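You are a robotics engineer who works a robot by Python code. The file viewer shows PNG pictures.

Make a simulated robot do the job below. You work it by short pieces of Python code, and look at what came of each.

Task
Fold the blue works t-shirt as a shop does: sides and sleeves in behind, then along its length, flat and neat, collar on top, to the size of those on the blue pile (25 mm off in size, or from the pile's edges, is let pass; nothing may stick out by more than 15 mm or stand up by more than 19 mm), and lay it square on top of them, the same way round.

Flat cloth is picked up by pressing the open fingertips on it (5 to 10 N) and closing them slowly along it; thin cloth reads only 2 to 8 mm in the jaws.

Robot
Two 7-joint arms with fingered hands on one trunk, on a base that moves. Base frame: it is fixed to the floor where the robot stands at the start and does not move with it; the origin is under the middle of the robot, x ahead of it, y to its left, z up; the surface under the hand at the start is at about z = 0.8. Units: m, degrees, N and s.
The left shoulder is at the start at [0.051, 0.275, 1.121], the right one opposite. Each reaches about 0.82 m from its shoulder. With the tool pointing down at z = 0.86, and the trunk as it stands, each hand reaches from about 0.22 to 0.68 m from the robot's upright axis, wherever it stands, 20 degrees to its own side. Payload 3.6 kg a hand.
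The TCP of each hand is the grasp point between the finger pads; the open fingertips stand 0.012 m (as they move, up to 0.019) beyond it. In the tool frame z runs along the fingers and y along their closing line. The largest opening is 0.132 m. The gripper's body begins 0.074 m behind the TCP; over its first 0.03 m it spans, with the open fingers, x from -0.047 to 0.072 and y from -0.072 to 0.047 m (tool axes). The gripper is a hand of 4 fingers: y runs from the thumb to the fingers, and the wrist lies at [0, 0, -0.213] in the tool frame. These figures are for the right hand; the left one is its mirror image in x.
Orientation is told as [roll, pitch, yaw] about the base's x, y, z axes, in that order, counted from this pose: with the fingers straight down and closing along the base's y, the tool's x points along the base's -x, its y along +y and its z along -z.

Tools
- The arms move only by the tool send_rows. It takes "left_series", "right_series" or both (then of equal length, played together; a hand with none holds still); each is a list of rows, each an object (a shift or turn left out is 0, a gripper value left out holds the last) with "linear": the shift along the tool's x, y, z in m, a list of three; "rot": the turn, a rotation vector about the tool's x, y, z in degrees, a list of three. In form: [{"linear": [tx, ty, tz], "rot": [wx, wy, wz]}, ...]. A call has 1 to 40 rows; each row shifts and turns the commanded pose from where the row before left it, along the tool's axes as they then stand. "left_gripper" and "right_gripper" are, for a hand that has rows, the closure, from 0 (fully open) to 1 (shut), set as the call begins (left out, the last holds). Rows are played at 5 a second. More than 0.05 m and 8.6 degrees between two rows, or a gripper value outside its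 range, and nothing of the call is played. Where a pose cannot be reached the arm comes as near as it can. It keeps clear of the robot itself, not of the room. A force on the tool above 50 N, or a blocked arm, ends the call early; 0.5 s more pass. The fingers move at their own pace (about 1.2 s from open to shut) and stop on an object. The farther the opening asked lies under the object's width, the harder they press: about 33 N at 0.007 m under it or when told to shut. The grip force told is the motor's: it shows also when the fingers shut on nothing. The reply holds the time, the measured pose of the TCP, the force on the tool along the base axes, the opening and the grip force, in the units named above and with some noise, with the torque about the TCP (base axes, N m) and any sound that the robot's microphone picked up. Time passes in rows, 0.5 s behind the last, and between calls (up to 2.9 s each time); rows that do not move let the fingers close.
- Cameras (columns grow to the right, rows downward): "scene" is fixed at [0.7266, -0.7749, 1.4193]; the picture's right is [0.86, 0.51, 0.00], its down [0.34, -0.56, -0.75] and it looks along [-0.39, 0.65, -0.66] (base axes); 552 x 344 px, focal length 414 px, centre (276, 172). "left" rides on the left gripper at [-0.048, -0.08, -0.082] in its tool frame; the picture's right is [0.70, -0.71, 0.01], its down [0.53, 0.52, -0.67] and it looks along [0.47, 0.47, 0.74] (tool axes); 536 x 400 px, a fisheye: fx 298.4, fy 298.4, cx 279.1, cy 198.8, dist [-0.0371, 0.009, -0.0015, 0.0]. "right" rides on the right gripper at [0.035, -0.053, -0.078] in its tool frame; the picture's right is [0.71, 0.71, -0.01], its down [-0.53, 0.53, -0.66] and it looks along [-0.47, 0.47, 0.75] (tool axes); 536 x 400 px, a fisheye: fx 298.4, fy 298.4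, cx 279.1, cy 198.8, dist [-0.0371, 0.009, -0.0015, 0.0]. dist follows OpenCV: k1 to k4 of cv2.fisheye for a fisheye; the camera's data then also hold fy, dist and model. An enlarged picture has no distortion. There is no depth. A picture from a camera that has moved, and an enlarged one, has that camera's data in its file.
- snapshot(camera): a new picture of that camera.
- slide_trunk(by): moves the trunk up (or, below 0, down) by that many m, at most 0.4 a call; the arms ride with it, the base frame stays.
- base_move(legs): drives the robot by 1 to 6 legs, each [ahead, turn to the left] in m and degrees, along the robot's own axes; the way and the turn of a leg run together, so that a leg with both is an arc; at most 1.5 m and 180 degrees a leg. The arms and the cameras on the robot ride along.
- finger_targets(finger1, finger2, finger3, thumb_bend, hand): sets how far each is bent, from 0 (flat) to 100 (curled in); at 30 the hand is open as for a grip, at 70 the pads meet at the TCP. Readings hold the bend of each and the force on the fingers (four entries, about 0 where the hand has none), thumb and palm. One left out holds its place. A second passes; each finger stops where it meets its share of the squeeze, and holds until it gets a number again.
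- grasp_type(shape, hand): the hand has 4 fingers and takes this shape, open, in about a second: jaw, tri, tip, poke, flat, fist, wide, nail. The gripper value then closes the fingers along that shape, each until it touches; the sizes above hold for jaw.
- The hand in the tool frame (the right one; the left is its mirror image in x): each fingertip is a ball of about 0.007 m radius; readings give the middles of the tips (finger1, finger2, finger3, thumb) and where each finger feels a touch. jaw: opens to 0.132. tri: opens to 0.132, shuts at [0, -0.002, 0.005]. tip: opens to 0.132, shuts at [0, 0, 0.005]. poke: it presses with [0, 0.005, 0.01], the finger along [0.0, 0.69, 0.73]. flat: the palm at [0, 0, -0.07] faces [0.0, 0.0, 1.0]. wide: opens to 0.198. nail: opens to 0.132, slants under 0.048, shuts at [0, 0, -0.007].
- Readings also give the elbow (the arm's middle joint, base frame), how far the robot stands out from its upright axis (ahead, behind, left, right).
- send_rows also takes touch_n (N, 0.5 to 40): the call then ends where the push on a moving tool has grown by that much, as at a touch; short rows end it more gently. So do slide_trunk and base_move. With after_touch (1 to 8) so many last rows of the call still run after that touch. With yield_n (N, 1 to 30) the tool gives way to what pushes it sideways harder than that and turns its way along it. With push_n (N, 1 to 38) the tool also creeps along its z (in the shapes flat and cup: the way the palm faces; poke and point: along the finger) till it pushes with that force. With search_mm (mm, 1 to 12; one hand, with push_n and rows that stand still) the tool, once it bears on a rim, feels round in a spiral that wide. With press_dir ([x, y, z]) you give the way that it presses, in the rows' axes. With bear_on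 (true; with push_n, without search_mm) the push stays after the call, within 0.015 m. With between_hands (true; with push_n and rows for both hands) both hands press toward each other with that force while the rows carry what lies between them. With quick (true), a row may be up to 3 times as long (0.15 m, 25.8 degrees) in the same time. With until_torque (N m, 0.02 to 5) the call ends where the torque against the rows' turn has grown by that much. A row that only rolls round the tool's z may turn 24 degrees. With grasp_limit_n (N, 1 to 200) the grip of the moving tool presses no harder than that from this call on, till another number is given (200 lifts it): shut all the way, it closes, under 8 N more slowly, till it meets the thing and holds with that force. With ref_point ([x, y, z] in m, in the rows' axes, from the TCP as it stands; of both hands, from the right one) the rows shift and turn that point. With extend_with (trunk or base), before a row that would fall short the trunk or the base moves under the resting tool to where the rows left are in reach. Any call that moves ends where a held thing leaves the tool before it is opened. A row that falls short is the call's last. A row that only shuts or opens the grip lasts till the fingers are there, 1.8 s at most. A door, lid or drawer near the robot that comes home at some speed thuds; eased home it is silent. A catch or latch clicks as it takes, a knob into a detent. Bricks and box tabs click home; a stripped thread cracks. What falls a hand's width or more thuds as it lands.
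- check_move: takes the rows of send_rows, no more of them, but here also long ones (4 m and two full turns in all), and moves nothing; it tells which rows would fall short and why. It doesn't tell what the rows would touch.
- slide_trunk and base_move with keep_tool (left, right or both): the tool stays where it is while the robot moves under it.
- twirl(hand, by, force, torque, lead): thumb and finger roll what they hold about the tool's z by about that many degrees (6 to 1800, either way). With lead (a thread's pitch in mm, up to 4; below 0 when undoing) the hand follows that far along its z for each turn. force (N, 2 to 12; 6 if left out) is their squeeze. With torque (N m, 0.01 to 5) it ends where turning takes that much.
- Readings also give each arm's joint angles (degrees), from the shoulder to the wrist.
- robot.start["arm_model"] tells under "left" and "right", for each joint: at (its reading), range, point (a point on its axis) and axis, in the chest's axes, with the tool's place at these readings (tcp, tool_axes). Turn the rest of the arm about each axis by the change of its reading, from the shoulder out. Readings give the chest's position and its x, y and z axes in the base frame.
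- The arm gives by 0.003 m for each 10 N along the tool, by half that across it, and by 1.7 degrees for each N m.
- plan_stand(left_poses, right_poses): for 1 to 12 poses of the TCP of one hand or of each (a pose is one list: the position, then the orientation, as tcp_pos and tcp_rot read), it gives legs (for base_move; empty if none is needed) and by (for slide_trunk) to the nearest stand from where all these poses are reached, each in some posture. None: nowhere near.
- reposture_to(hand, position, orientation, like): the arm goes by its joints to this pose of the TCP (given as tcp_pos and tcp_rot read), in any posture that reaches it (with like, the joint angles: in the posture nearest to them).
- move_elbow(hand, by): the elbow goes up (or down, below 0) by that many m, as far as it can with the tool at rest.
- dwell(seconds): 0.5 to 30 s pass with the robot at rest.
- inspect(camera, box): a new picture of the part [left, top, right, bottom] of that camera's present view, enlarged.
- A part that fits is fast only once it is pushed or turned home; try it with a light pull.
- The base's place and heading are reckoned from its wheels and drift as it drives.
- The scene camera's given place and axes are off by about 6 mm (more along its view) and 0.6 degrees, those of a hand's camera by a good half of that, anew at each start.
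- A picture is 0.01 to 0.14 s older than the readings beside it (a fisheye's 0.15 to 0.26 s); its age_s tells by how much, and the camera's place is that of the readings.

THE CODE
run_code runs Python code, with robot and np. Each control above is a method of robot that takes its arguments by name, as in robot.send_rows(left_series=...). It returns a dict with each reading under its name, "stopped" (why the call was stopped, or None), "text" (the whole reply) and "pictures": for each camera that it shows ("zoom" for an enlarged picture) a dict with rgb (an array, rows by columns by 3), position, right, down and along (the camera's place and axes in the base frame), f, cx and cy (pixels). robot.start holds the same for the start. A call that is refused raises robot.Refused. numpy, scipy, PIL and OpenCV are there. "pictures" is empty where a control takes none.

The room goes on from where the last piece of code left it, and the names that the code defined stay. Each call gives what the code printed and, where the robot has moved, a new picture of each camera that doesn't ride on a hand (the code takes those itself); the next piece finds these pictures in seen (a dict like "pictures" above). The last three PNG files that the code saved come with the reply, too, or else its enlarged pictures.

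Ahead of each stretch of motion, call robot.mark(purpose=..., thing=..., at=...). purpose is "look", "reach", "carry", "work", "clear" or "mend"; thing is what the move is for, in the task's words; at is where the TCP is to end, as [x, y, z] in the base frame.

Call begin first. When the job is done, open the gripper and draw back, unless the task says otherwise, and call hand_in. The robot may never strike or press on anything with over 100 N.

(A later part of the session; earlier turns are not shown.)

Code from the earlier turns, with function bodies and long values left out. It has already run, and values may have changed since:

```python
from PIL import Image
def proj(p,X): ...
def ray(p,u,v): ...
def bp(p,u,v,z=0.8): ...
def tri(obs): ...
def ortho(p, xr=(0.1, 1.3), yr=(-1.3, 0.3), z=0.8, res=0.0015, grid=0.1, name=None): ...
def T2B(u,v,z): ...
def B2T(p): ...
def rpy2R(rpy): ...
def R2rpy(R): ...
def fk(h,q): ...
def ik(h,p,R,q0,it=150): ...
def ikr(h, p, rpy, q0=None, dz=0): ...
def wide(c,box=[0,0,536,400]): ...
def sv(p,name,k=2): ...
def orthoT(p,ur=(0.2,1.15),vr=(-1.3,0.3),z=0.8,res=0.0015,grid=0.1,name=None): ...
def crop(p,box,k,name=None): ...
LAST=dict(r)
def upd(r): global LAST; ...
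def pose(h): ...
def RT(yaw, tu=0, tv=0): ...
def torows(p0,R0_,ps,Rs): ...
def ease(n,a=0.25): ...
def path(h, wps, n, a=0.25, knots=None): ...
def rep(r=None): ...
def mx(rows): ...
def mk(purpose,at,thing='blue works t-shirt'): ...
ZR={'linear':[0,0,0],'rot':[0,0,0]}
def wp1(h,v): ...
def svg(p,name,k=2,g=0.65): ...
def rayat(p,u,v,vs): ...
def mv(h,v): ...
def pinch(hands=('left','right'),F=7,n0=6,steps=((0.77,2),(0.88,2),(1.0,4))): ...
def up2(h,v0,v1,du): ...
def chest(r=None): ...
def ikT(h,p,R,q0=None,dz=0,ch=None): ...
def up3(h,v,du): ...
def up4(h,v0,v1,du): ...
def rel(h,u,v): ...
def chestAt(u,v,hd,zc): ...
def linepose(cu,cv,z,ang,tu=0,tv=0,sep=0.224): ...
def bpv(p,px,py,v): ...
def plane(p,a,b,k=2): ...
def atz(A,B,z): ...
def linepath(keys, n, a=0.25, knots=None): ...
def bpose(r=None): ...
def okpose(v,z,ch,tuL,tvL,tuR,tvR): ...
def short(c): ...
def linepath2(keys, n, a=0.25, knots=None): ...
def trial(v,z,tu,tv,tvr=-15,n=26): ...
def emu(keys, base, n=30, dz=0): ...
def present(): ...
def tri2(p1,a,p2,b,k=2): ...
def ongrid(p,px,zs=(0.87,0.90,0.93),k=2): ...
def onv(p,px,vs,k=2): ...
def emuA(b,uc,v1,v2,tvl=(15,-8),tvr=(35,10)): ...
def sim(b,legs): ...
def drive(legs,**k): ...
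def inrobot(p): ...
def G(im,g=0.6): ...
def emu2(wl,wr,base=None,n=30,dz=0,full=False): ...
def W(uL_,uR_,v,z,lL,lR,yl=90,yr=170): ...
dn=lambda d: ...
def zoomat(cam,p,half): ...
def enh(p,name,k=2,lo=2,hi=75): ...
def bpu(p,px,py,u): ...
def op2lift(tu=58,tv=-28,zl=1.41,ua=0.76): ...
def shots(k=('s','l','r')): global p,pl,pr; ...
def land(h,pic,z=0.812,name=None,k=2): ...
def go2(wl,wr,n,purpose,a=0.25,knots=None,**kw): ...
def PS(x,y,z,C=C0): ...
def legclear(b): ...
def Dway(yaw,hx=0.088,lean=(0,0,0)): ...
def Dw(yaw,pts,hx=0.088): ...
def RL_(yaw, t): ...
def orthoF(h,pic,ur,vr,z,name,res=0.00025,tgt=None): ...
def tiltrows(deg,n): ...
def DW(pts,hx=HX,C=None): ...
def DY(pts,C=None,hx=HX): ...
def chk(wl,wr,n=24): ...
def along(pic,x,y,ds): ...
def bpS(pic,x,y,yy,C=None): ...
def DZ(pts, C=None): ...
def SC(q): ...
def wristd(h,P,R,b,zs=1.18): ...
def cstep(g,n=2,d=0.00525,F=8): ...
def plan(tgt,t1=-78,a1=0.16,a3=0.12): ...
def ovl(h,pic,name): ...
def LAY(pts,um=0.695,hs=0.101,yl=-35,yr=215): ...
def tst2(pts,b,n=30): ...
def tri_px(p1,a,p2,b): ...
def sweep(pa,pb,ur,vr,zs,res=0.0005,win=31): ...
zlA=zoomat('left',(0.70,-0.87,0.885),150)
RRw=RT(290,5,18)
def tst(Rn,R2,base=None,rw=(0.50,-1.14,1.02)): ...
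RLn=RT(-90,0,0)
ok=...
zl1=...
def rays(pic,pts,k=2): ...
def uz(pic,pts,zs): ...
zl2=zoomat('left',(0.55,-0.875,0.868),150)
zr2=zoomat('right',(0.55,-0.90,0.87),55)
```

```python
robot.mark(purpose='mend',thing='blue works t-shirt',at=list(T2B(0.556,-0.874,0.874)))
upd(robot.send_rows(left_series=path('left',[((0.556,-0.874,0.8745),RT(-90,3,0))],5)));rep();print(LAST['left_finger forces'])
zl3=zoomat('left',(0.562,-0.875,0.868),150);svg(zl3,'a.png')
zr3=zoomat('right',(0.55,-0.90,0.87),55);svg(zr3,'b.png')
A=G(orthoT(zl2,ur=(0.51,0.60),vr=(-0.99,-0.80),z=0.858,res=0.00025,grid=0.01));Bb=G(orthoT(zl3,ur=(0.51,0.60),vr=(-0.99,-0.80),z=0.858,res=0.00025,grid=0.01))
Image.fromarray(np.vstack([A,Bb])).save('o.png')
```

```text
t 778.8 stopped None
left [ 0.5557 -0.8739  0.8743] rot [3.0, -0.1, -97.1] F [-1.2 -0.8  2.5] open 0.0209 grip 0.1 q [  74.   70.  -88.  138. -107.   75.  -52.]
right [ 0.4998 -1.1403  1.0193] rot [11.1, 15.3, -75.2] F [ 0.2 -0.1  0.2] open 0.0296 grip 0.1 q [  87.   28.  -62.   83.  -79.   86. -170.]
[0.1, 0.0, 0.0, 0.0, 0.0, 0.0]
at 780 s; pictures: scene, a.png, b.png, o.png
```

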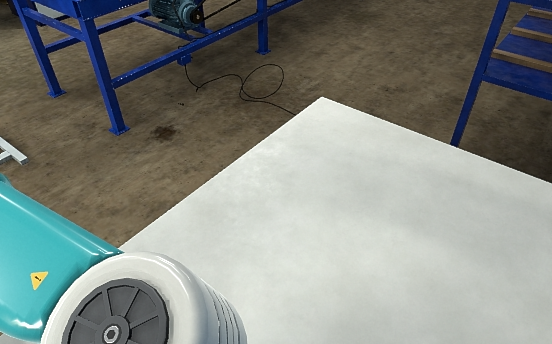

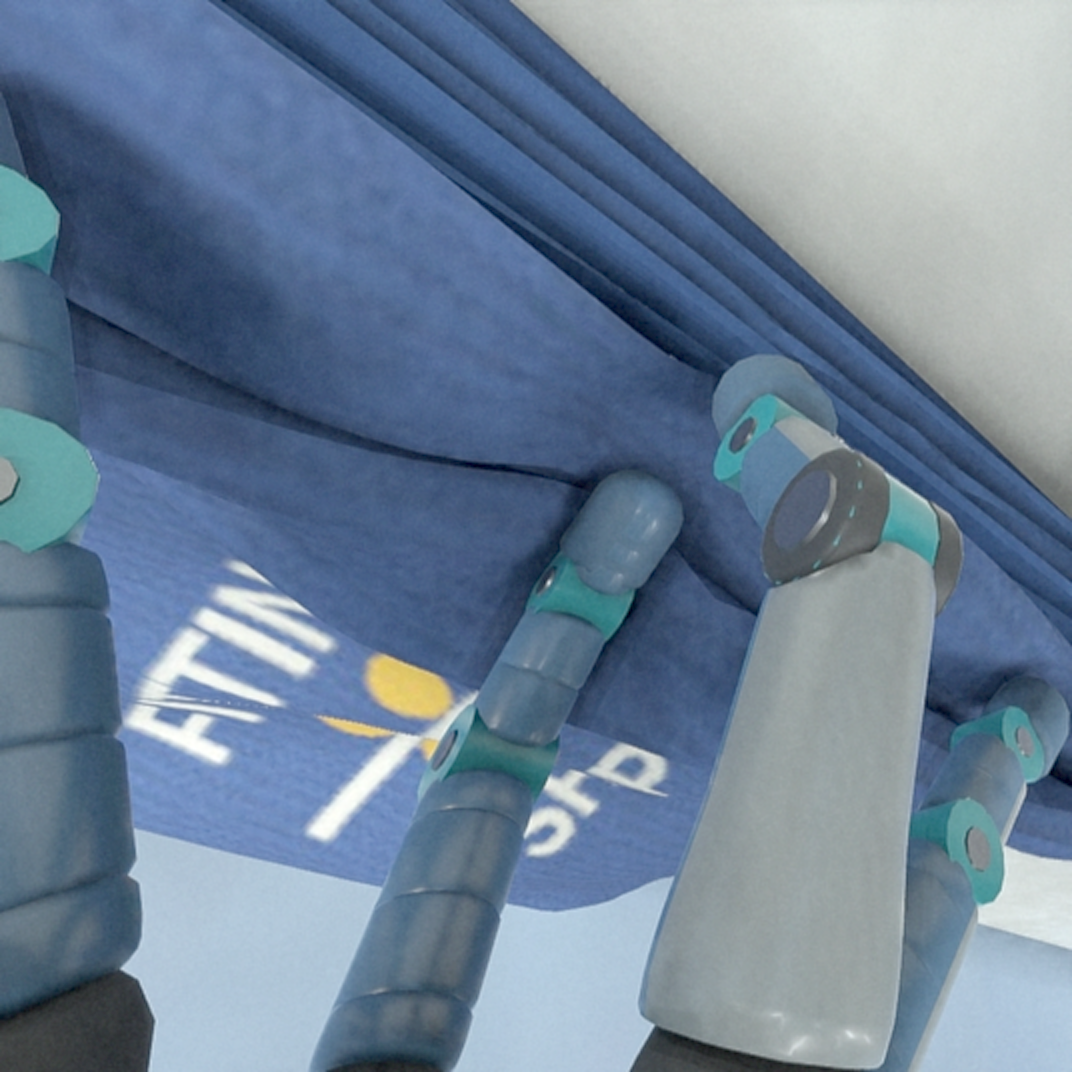

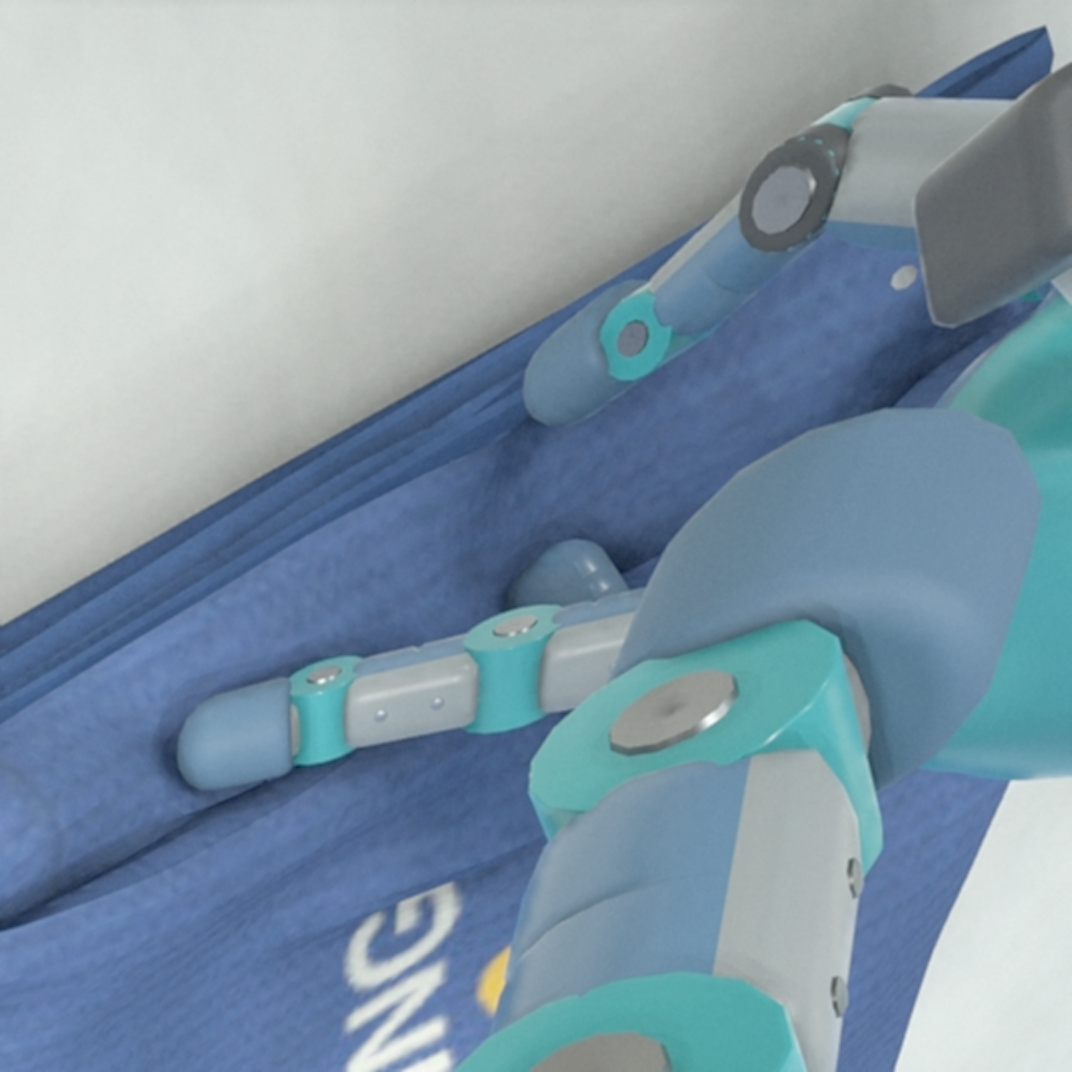

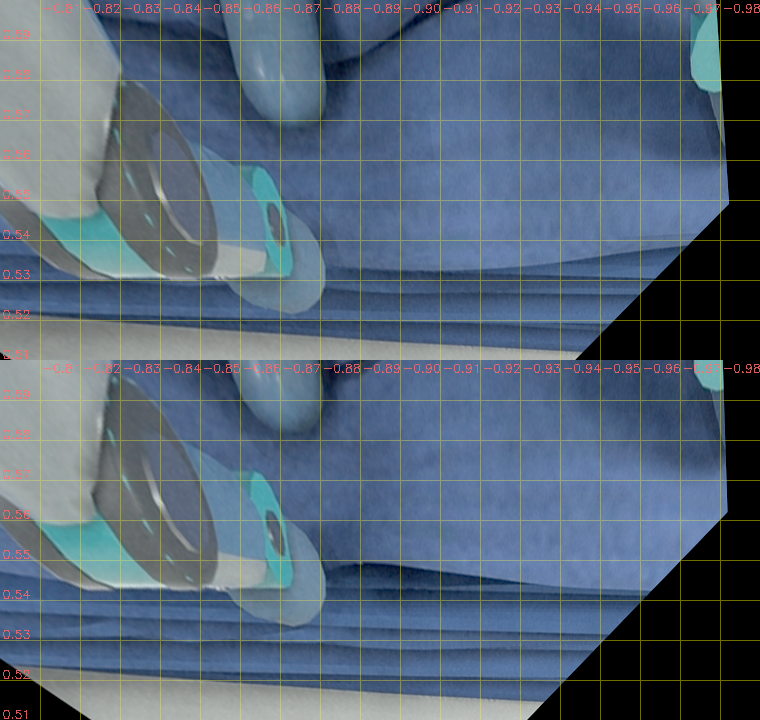

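```python
RLm=RT(-90,8,3)
ok=go2([((0.558,-0.874,0.90),RT(-90,3,1)),((0.588,-0.868,0.935),RLm)],None,8,'mend',left_gripper=0.76)
if ok:
    zl4=zoomat('left',(0.58,-0.87,0.875),150);svg(zl4,'a.png')
    zr4=zoomat('right',(0.56,-0.88,0.87),80);svg(zr4,'b.png')
    A=G(orthoT(zl1,ur=(0.51,0.62),vr=(-0.99,-0.76),z=0.858,res=0.00025,grid=0.01));Bb=G(orthoT(zl4,ur=(0.51,0.62),vr=(-0.99,-0.76),z=0.858,res=0.00025,grid=0.01))
    Image.fromarray(np.vstack([A,Bb])).save('o.png')
```

```text
8 [(0.013, 1.4)] OK
t 782.3 stopped None
left [ 0.5896 -0.8678  0.9341] rot [7.8, 3.2, -96.6] F [ 0.6 -0.1  0.1] open 0.0304 grip 0.0 q [ 83.  74. -85. 138. -97.  82. -57.]
right [ 0.5001 -1.1403  1.0192] rot [11.1, 15.4, -75.2] F [-0.1 -0.1 -0.1] open 0.0296 grip 0.0 q [  87.   28.  -62.   83.  -79.   86. -170.]
at 782 s; pictures: scene, a.png, b.png, o.png
```

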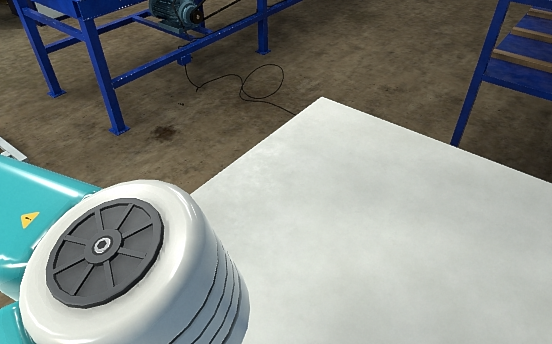

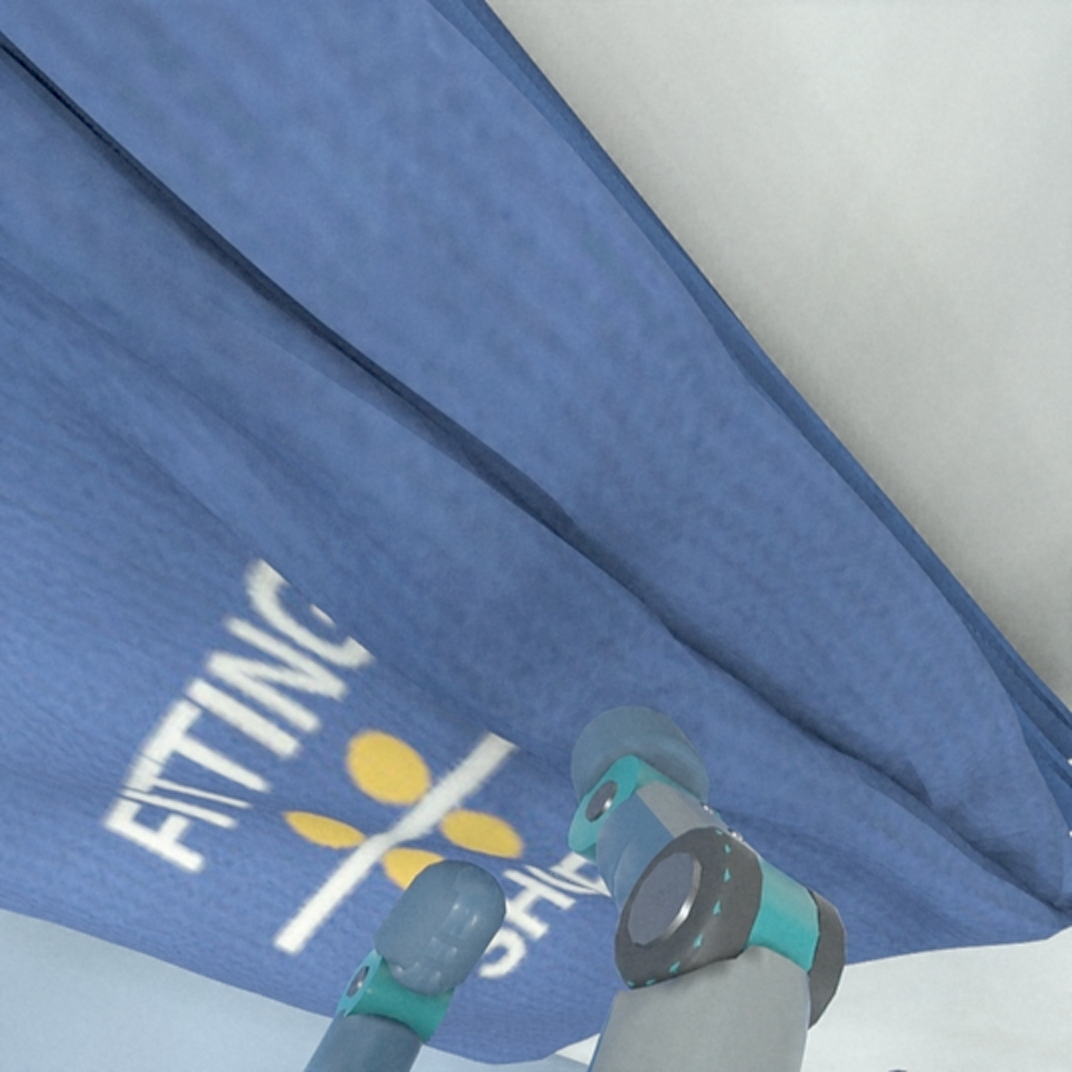

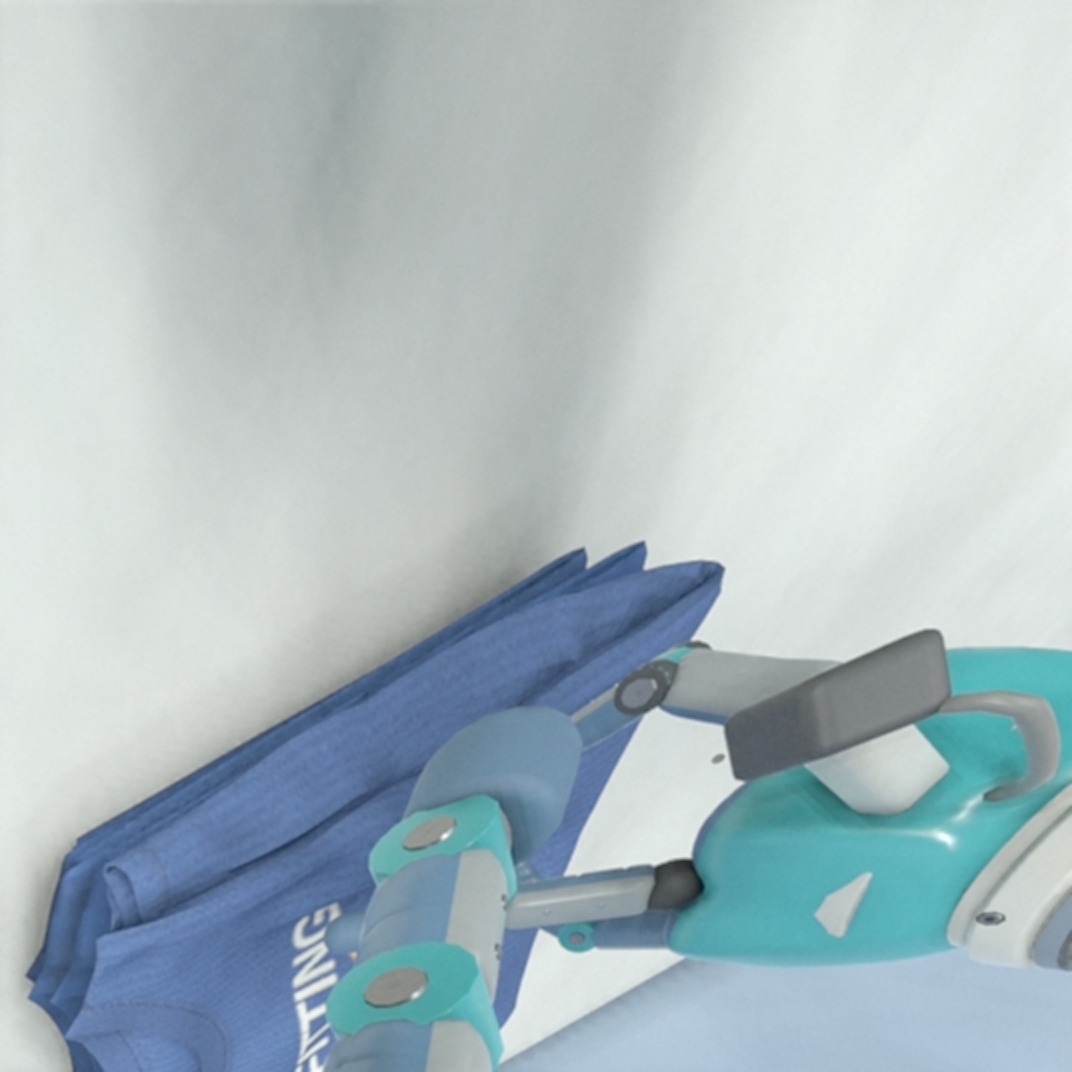

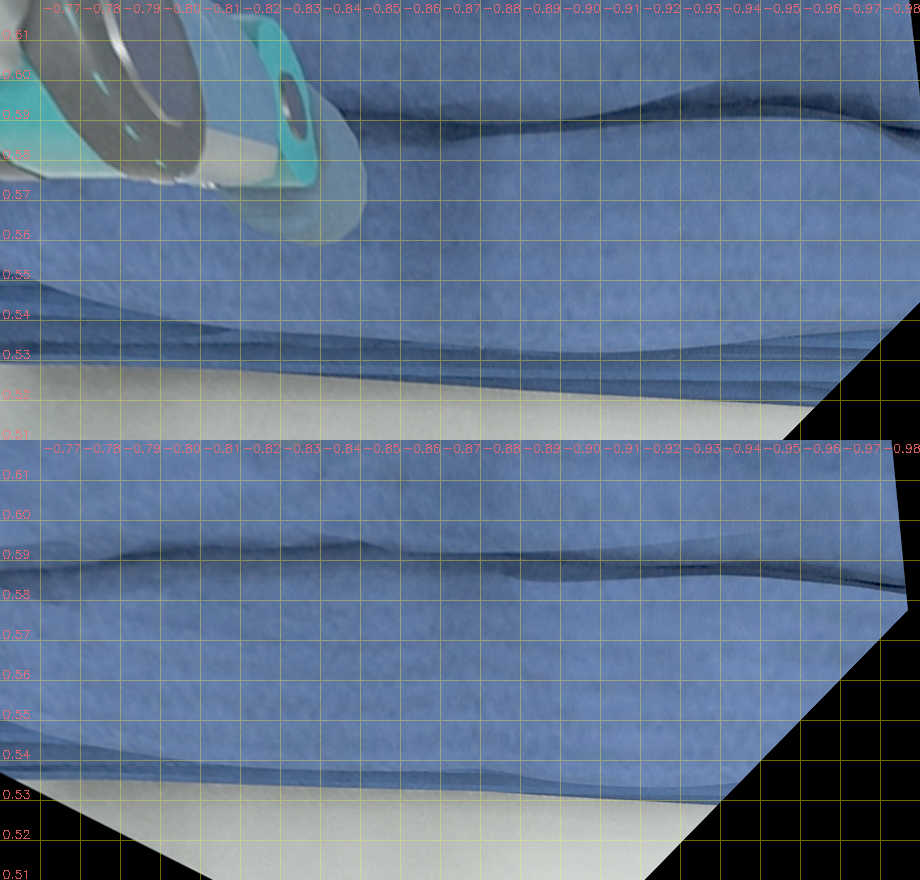

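```python
b=np.array(bpose(),float);b2=b.copy();b2[0]-=0.07*np.cos(np.radians(b[2]));b2[1]-=0.07*np.sin(np.radians(b[2]));print(b2)
Rr=pose('right')[1];pr_=B2T(pose('right')[0]);prn=pr_+[b2[0]-b[0],b2[1]-b[1],0]
w=[((0.543,-0.885,0.92),RT(-90,20,0)),((0.543,-0.885,0.871),RT(-90,20,0)),((0.575,-0.885,0.874),RT(-90,25,0)),((0.60,-0.87,0.93),RT(-90,12,0))]
print(emu2(w,[(prn,Rr)]*4,base=b2,n=24))
print(emu2(w,[(pr_,Rr)]*4,n=24,dz=-0.08))
print(LAST['left_bend'],LAST['left_fingertips'])
```

```text
[  0.10235413  -0.80912517 -41.6       ]
OK
OK
[9.0, 60.0, 7.0, 61.0] [[-0.0917, 0.0, -0.0062], [0.0002, 0.0231, 0.0062], [0.0939, -0.0006, -0.0064], [-0.0002, -0.0232, 0.0055]]
at 782 s; pictures: scene
```

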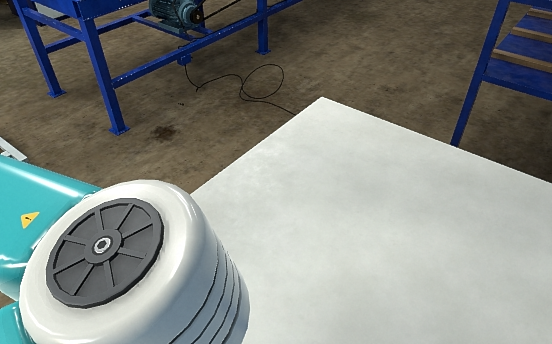

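```python
robot.mark(purpose='mend',thing='blue works t-shirt',at=list(T2B(0.54,-0.885,0.905)))
drive([[-0.07,0]])
RLq=RT(-90,20,0)
ok=go2([((0.536,-0.885,0.905),RLq)],None,7,'mend',left_gripper=0.81)
if ok:
    print(LAST['left_bend'],LAST['left_fingertips'])
    zl5=zoomat('left',(0.55,-0.885,0.868),150);svg(zl5,'a.png')
    zr5=zoomat('right',(0.55,-0.90,0.87),65);svg(zr5,'b.png')
    A=G(orthoT(zl1,ur=(0.51,0.62),vr=(-0.99,-0.76),z=0.858,res=0.00025,grid=0.01));Bb=G(orthoT(zl5,ur=(0.51,0.62),vr=(-0.99,-0.76),z=0.858,res=0.00025,grid=0.01))
    Image.fromarray(np.vstack([A,Bb])).save('o.png');print(B2T(np.array(zl5['position'])))
```

```text
783.5 None (np.float64(0.1026), np.float64(-0.8133), np.float64(-41.9)) 0.0304 0.0296
7 [(0.013, 2.4)] OK
t 785.4 stopped None
left [ 0.5379 -0.8862  0.9043] rot [20.0, 0.3, -97.0] F [ 0.3  0.  -0.7] open 0.0251 grip 0.2 q [  82.   57.  -89.  133. -113.   89.  -43.]
right [ 0.4491 -1.095   1.0195] rot [11.1, 15.2, -75.2] F [0.3 0.1 0.3] open 0.0296 grip 0.1 q [  87.   28.  -62.   83.  -79.   86. -169.]
[11.0, 63.0, 7.0, 63.0] [[-0.0895, 0.0, -0.0042], [-0.0006, 0.0185, 0.0053], [0.0937, 0.0006, -0.0085], [-0.0007, -0.0183, 0.0053]]
[ 0.42829024 -0.9272325   0.9442    ]
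at 785 s; pictures: scene, a.png, b.png, o.png
```

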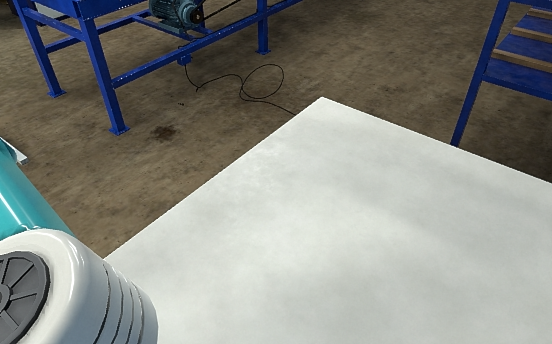

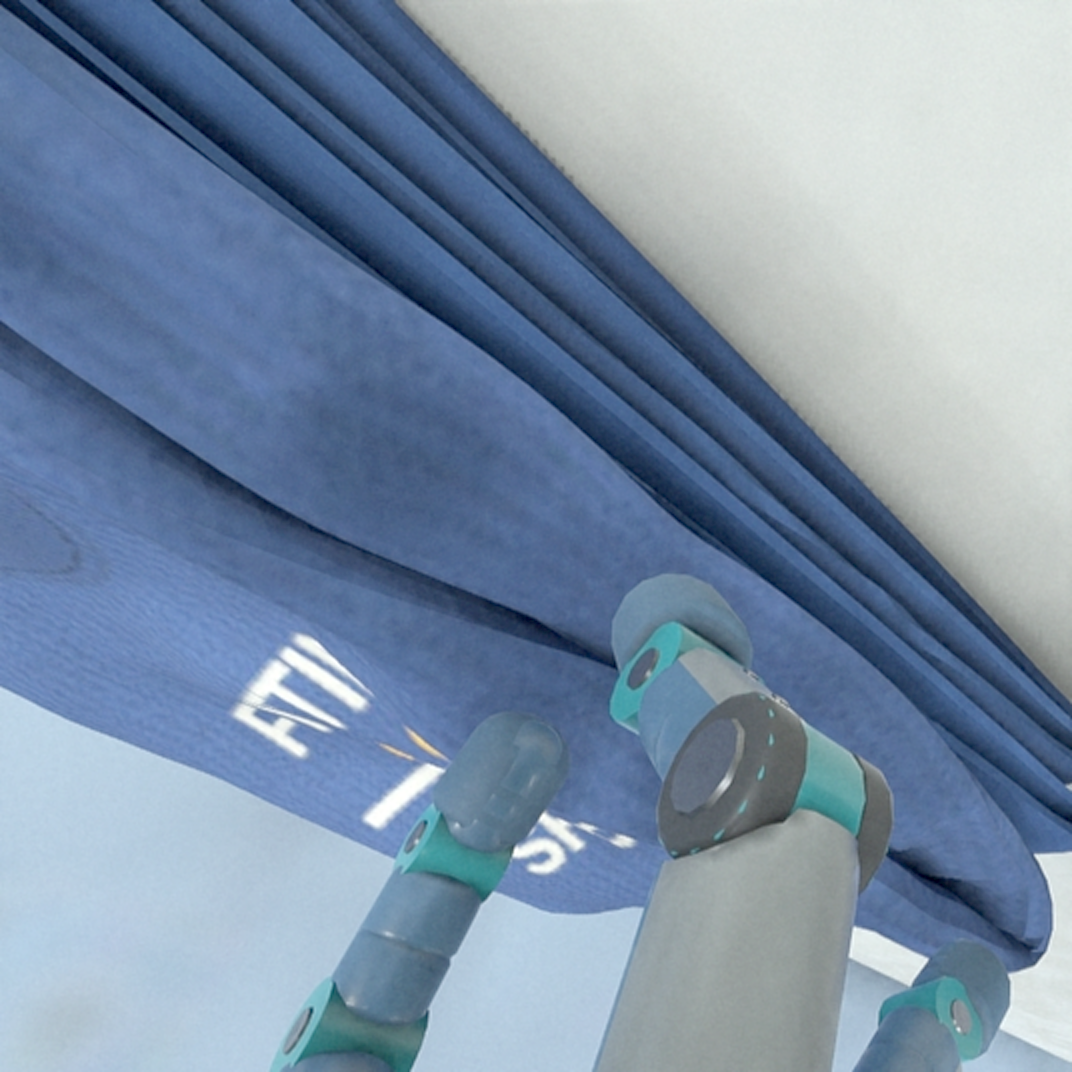

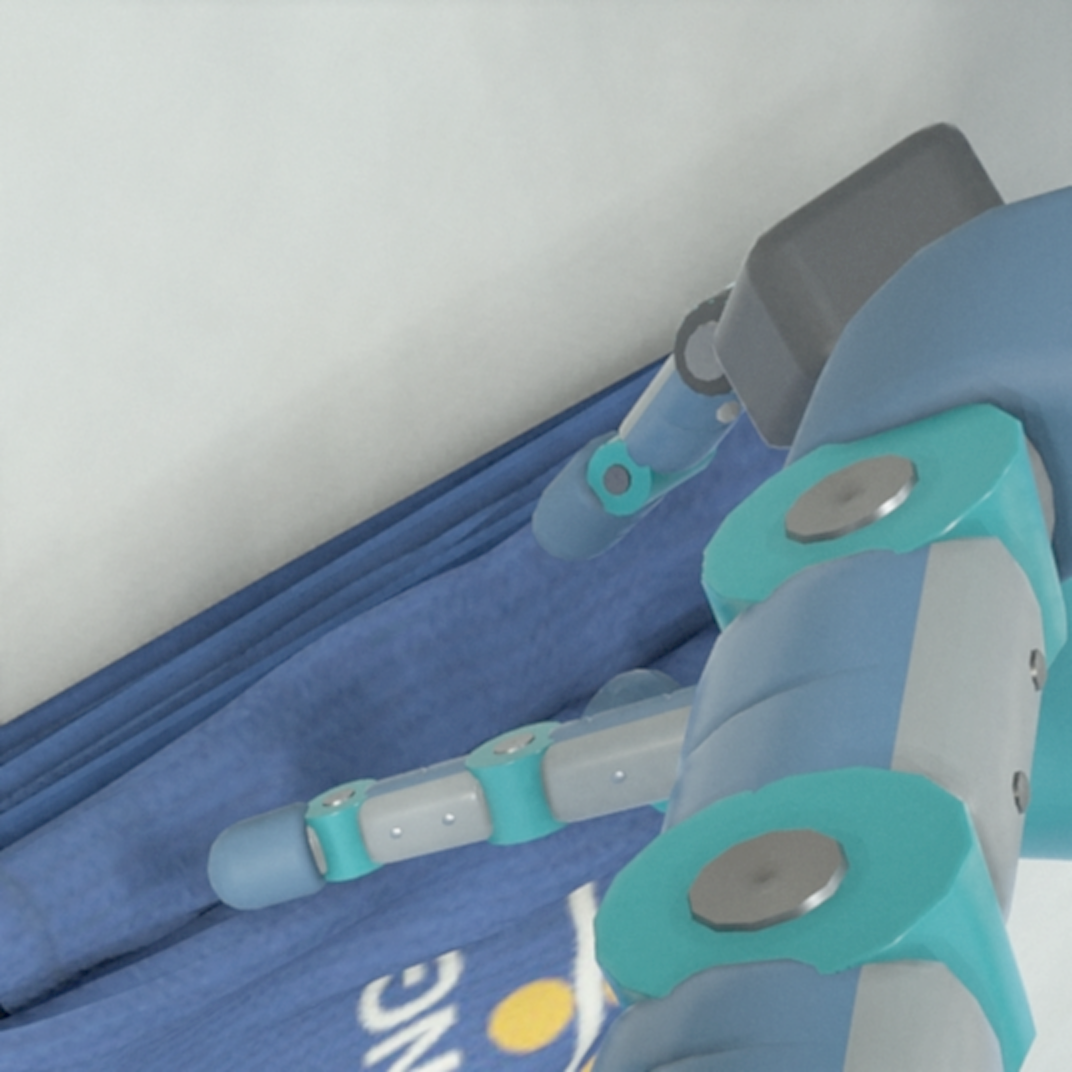

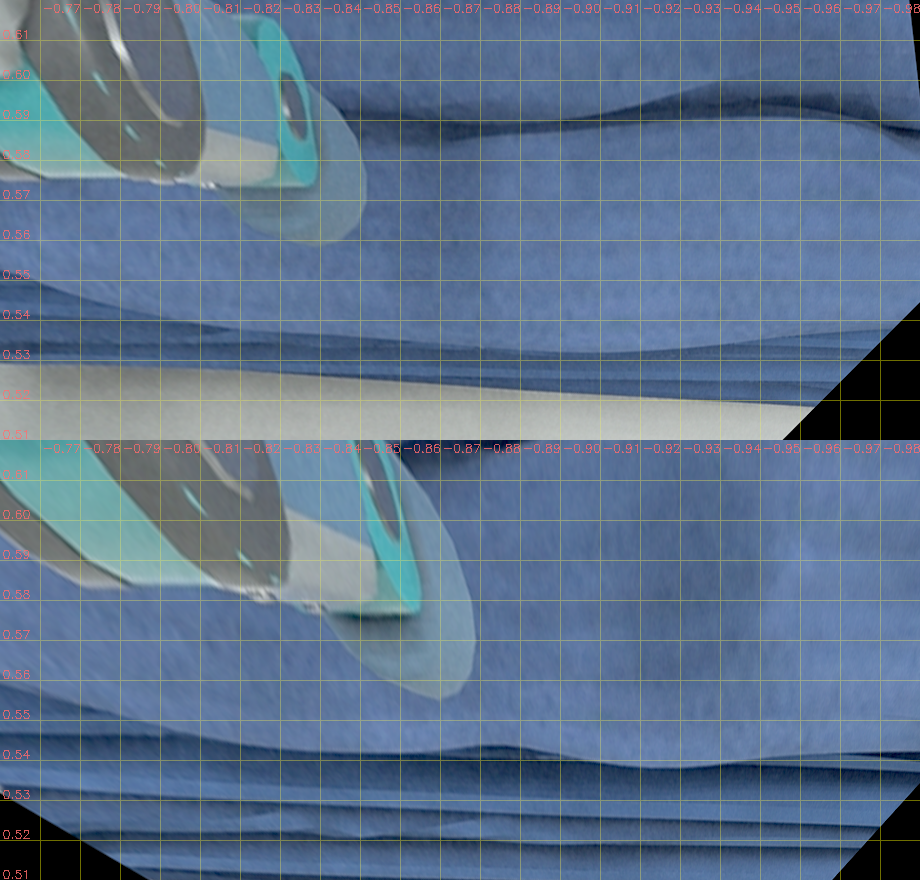

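```python
robot.mark(purpose='mend',thing='blue works t-shirt',at=list(T2B(0.544,-0.89,0.875)))
upd(robot.send_rows(left_series=path('left',[((0.535,-0.89,0.883),RLq),((0.543,-0.89,0.8745),RLq)],6)));rep()
zl6=zoomat('left',(0.55,-0.89,0.868),130);svg(zl6,'a.png')
zr6=zoomat('right',(0.55,-0.90,0.87),55);svg(zr6,'b.png')
```

```text
t 787.0 stopped None
left [ 0.5422 -0.89    0.8738] rot [20.1, -0.1, -97.5] F [ 0.  -0.2 -0.4] open 0.0251 grip 0.0 q [  79.   56.  -91.  130. -118.   87.  -44.]
right [ 0.4492 -1.0948  1.0195] rot [11.1, 15.2, -75.2] F [0.3 0.  0.3] open 0.0296 grip 0.0 q [  87.   28.  -62.   83.  -79.   86. -169.]
at 787 s; pictures: scene, a.png, b.png
```

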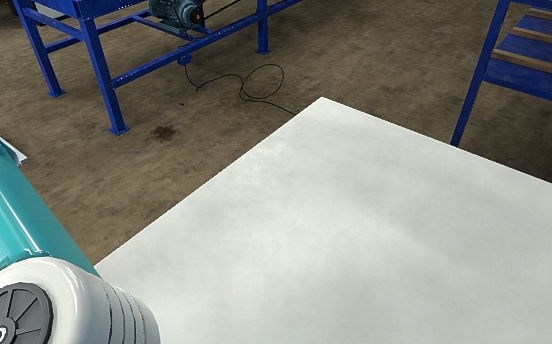

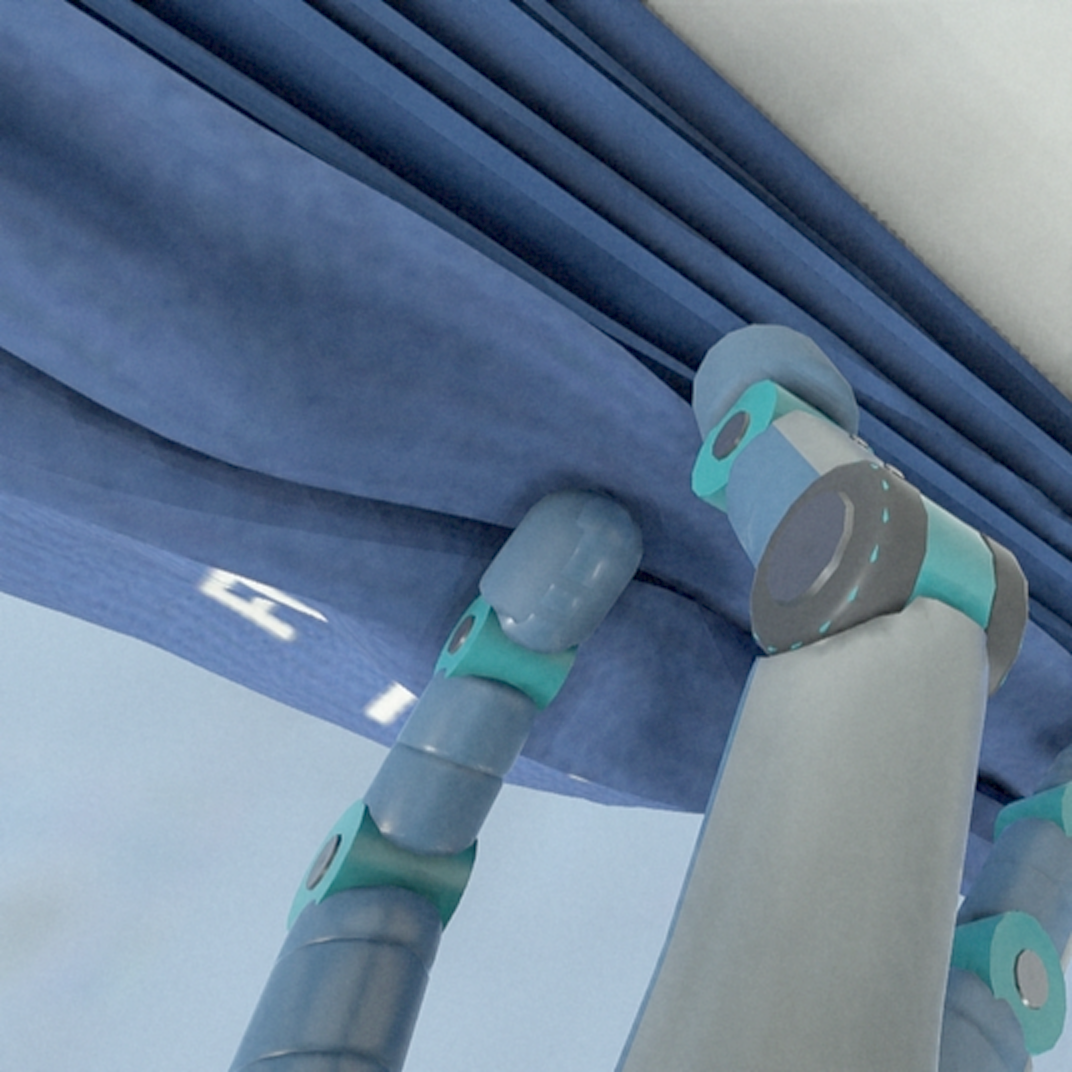

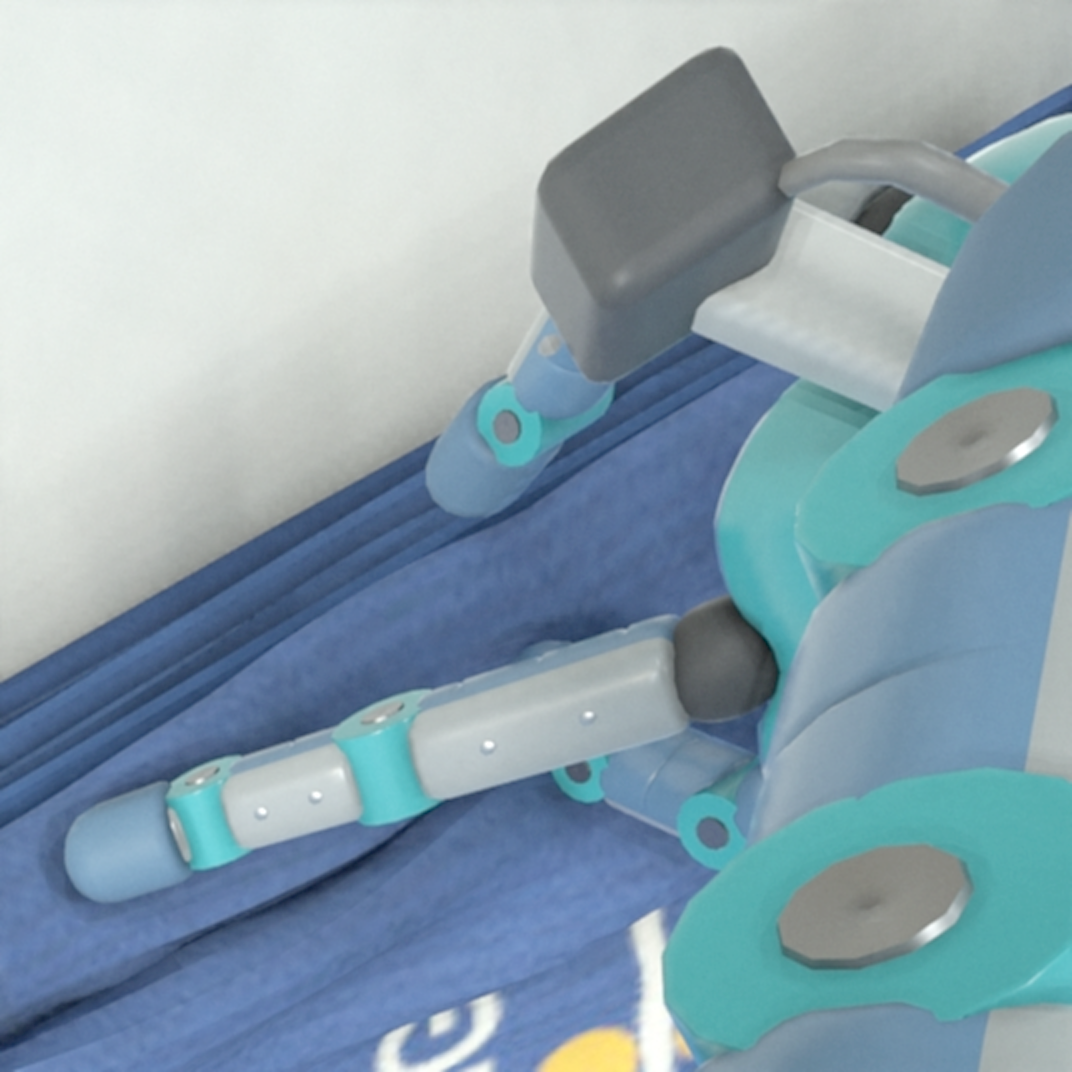

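```python
upd(robot.send_rows(left_series=path('left',[((0.549,-0.89,0.8765),RLq)],3),left_gripper=0.9))
upd(robot.send_rows(left_series=path('left',[((0.552,-0.89,0.878),RLq)],2)+[ZR]*2,left_gripper=1.0));rep()
zl6=zoomat('left',(0.555,-0.89,0.87),140);svg(zl6,'a.png')
zr6=zoomat('right',(0.55,-0.90,0.87),55);svg(zr6,'b.png')
```

```text
t 789.6 stopped None
left [ 0.5526 -0.8898  0.8778] rot [20.1, -0.1, -97.0] F [0.3 0.1 0.6] open 0.0 grip 33.3 q [  80.   57.  -91.  129. -117.   86.  -46.]
right [ 0.4492 -1.0948  1.0195] rot [11.1, 15.2, -75.2] F [ 0.2 -0.1  0.2] open 0.0296 grip 0.1 q [  87.   28.  -62.   83.  -79.   86. -169.]
at 792 s; pictures: scene, a.png, b.png
```

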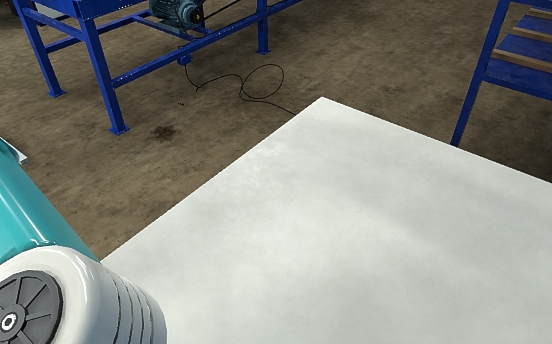

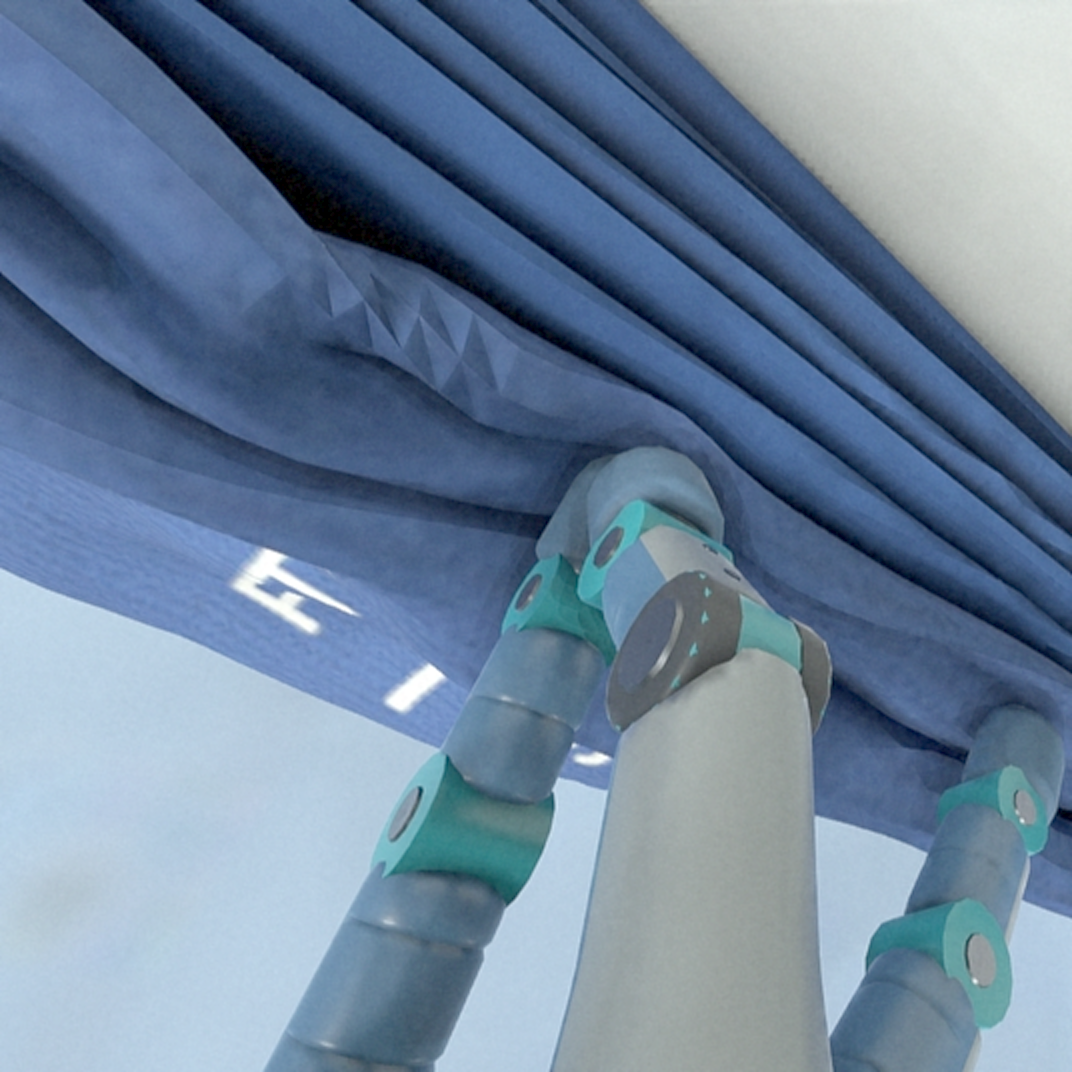

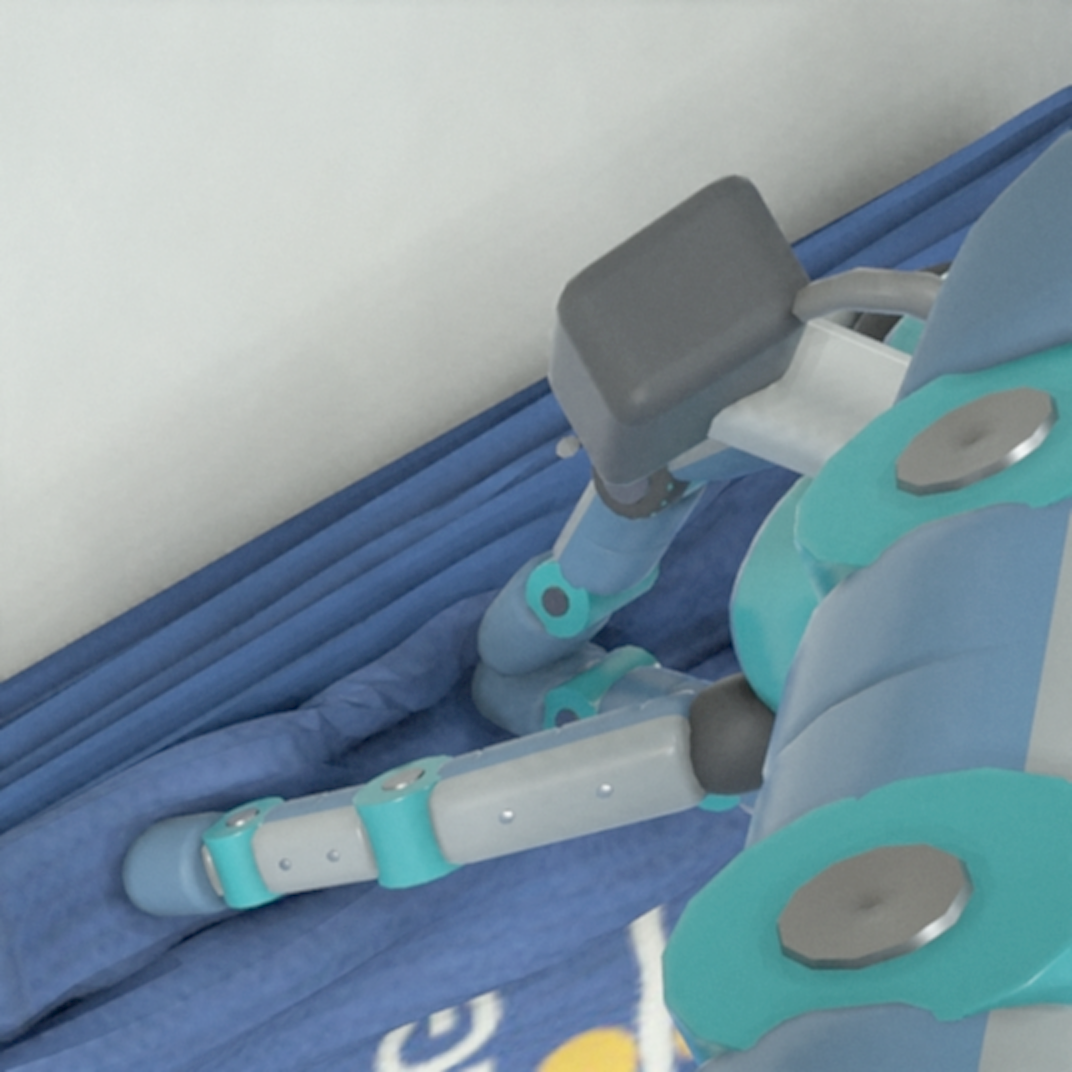

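```python
robot.mark(purpose='mend',thing='blue works t-shirt',at=list(T2B(0.556,-0.89,0.915)))
upd(robot.send_rows(left_series=path('left',[((0.558,-0.89,0.887),RLq),((0.556,-0.89,0.915),RLq)],7)));rep()
zl7=zoomat('left',(0.555,-0.89,0.87),150);svg(zl7,'a.png')
zr7=zoomat('right',(0.55,-0.90,0.87),65);svg(zr7,'b.png')
A=G(orthoT(zl5,ur=(0.51,0.62),vr=(-0.99,-0.76),z=0.863,res=0.00025,grid=0.01));Bb=G(orthoT(zl7,ur=(0.51,0.62),vr=(-0.99,-0.76),z=0.863,res=0.00025,grid=0.01))
Image.fromarray(np.vstack([A,Bb])).save('o.png')
```

```text
t 794.5 stopped None
left [ 0.556  -0.8905  0.9152] rot [20.1, 0.0, -97.5] F [ 0.2  0.1 -0.2] open 0.0 grip 33.0 q [  83.   60.  -88.  131. -111.   88.  -48.]
right [ 0.4492 -1.0948  1.0195] rot [11.1, 15.2, -75.2] F [ 0.2 -0.1  0.1] open 0.0296 grip 0.1 q [  87.   28.  -62.   83.  -79.   86. -169.]
at 797 s; pictures: scene, a.png, b.png, o.png
```

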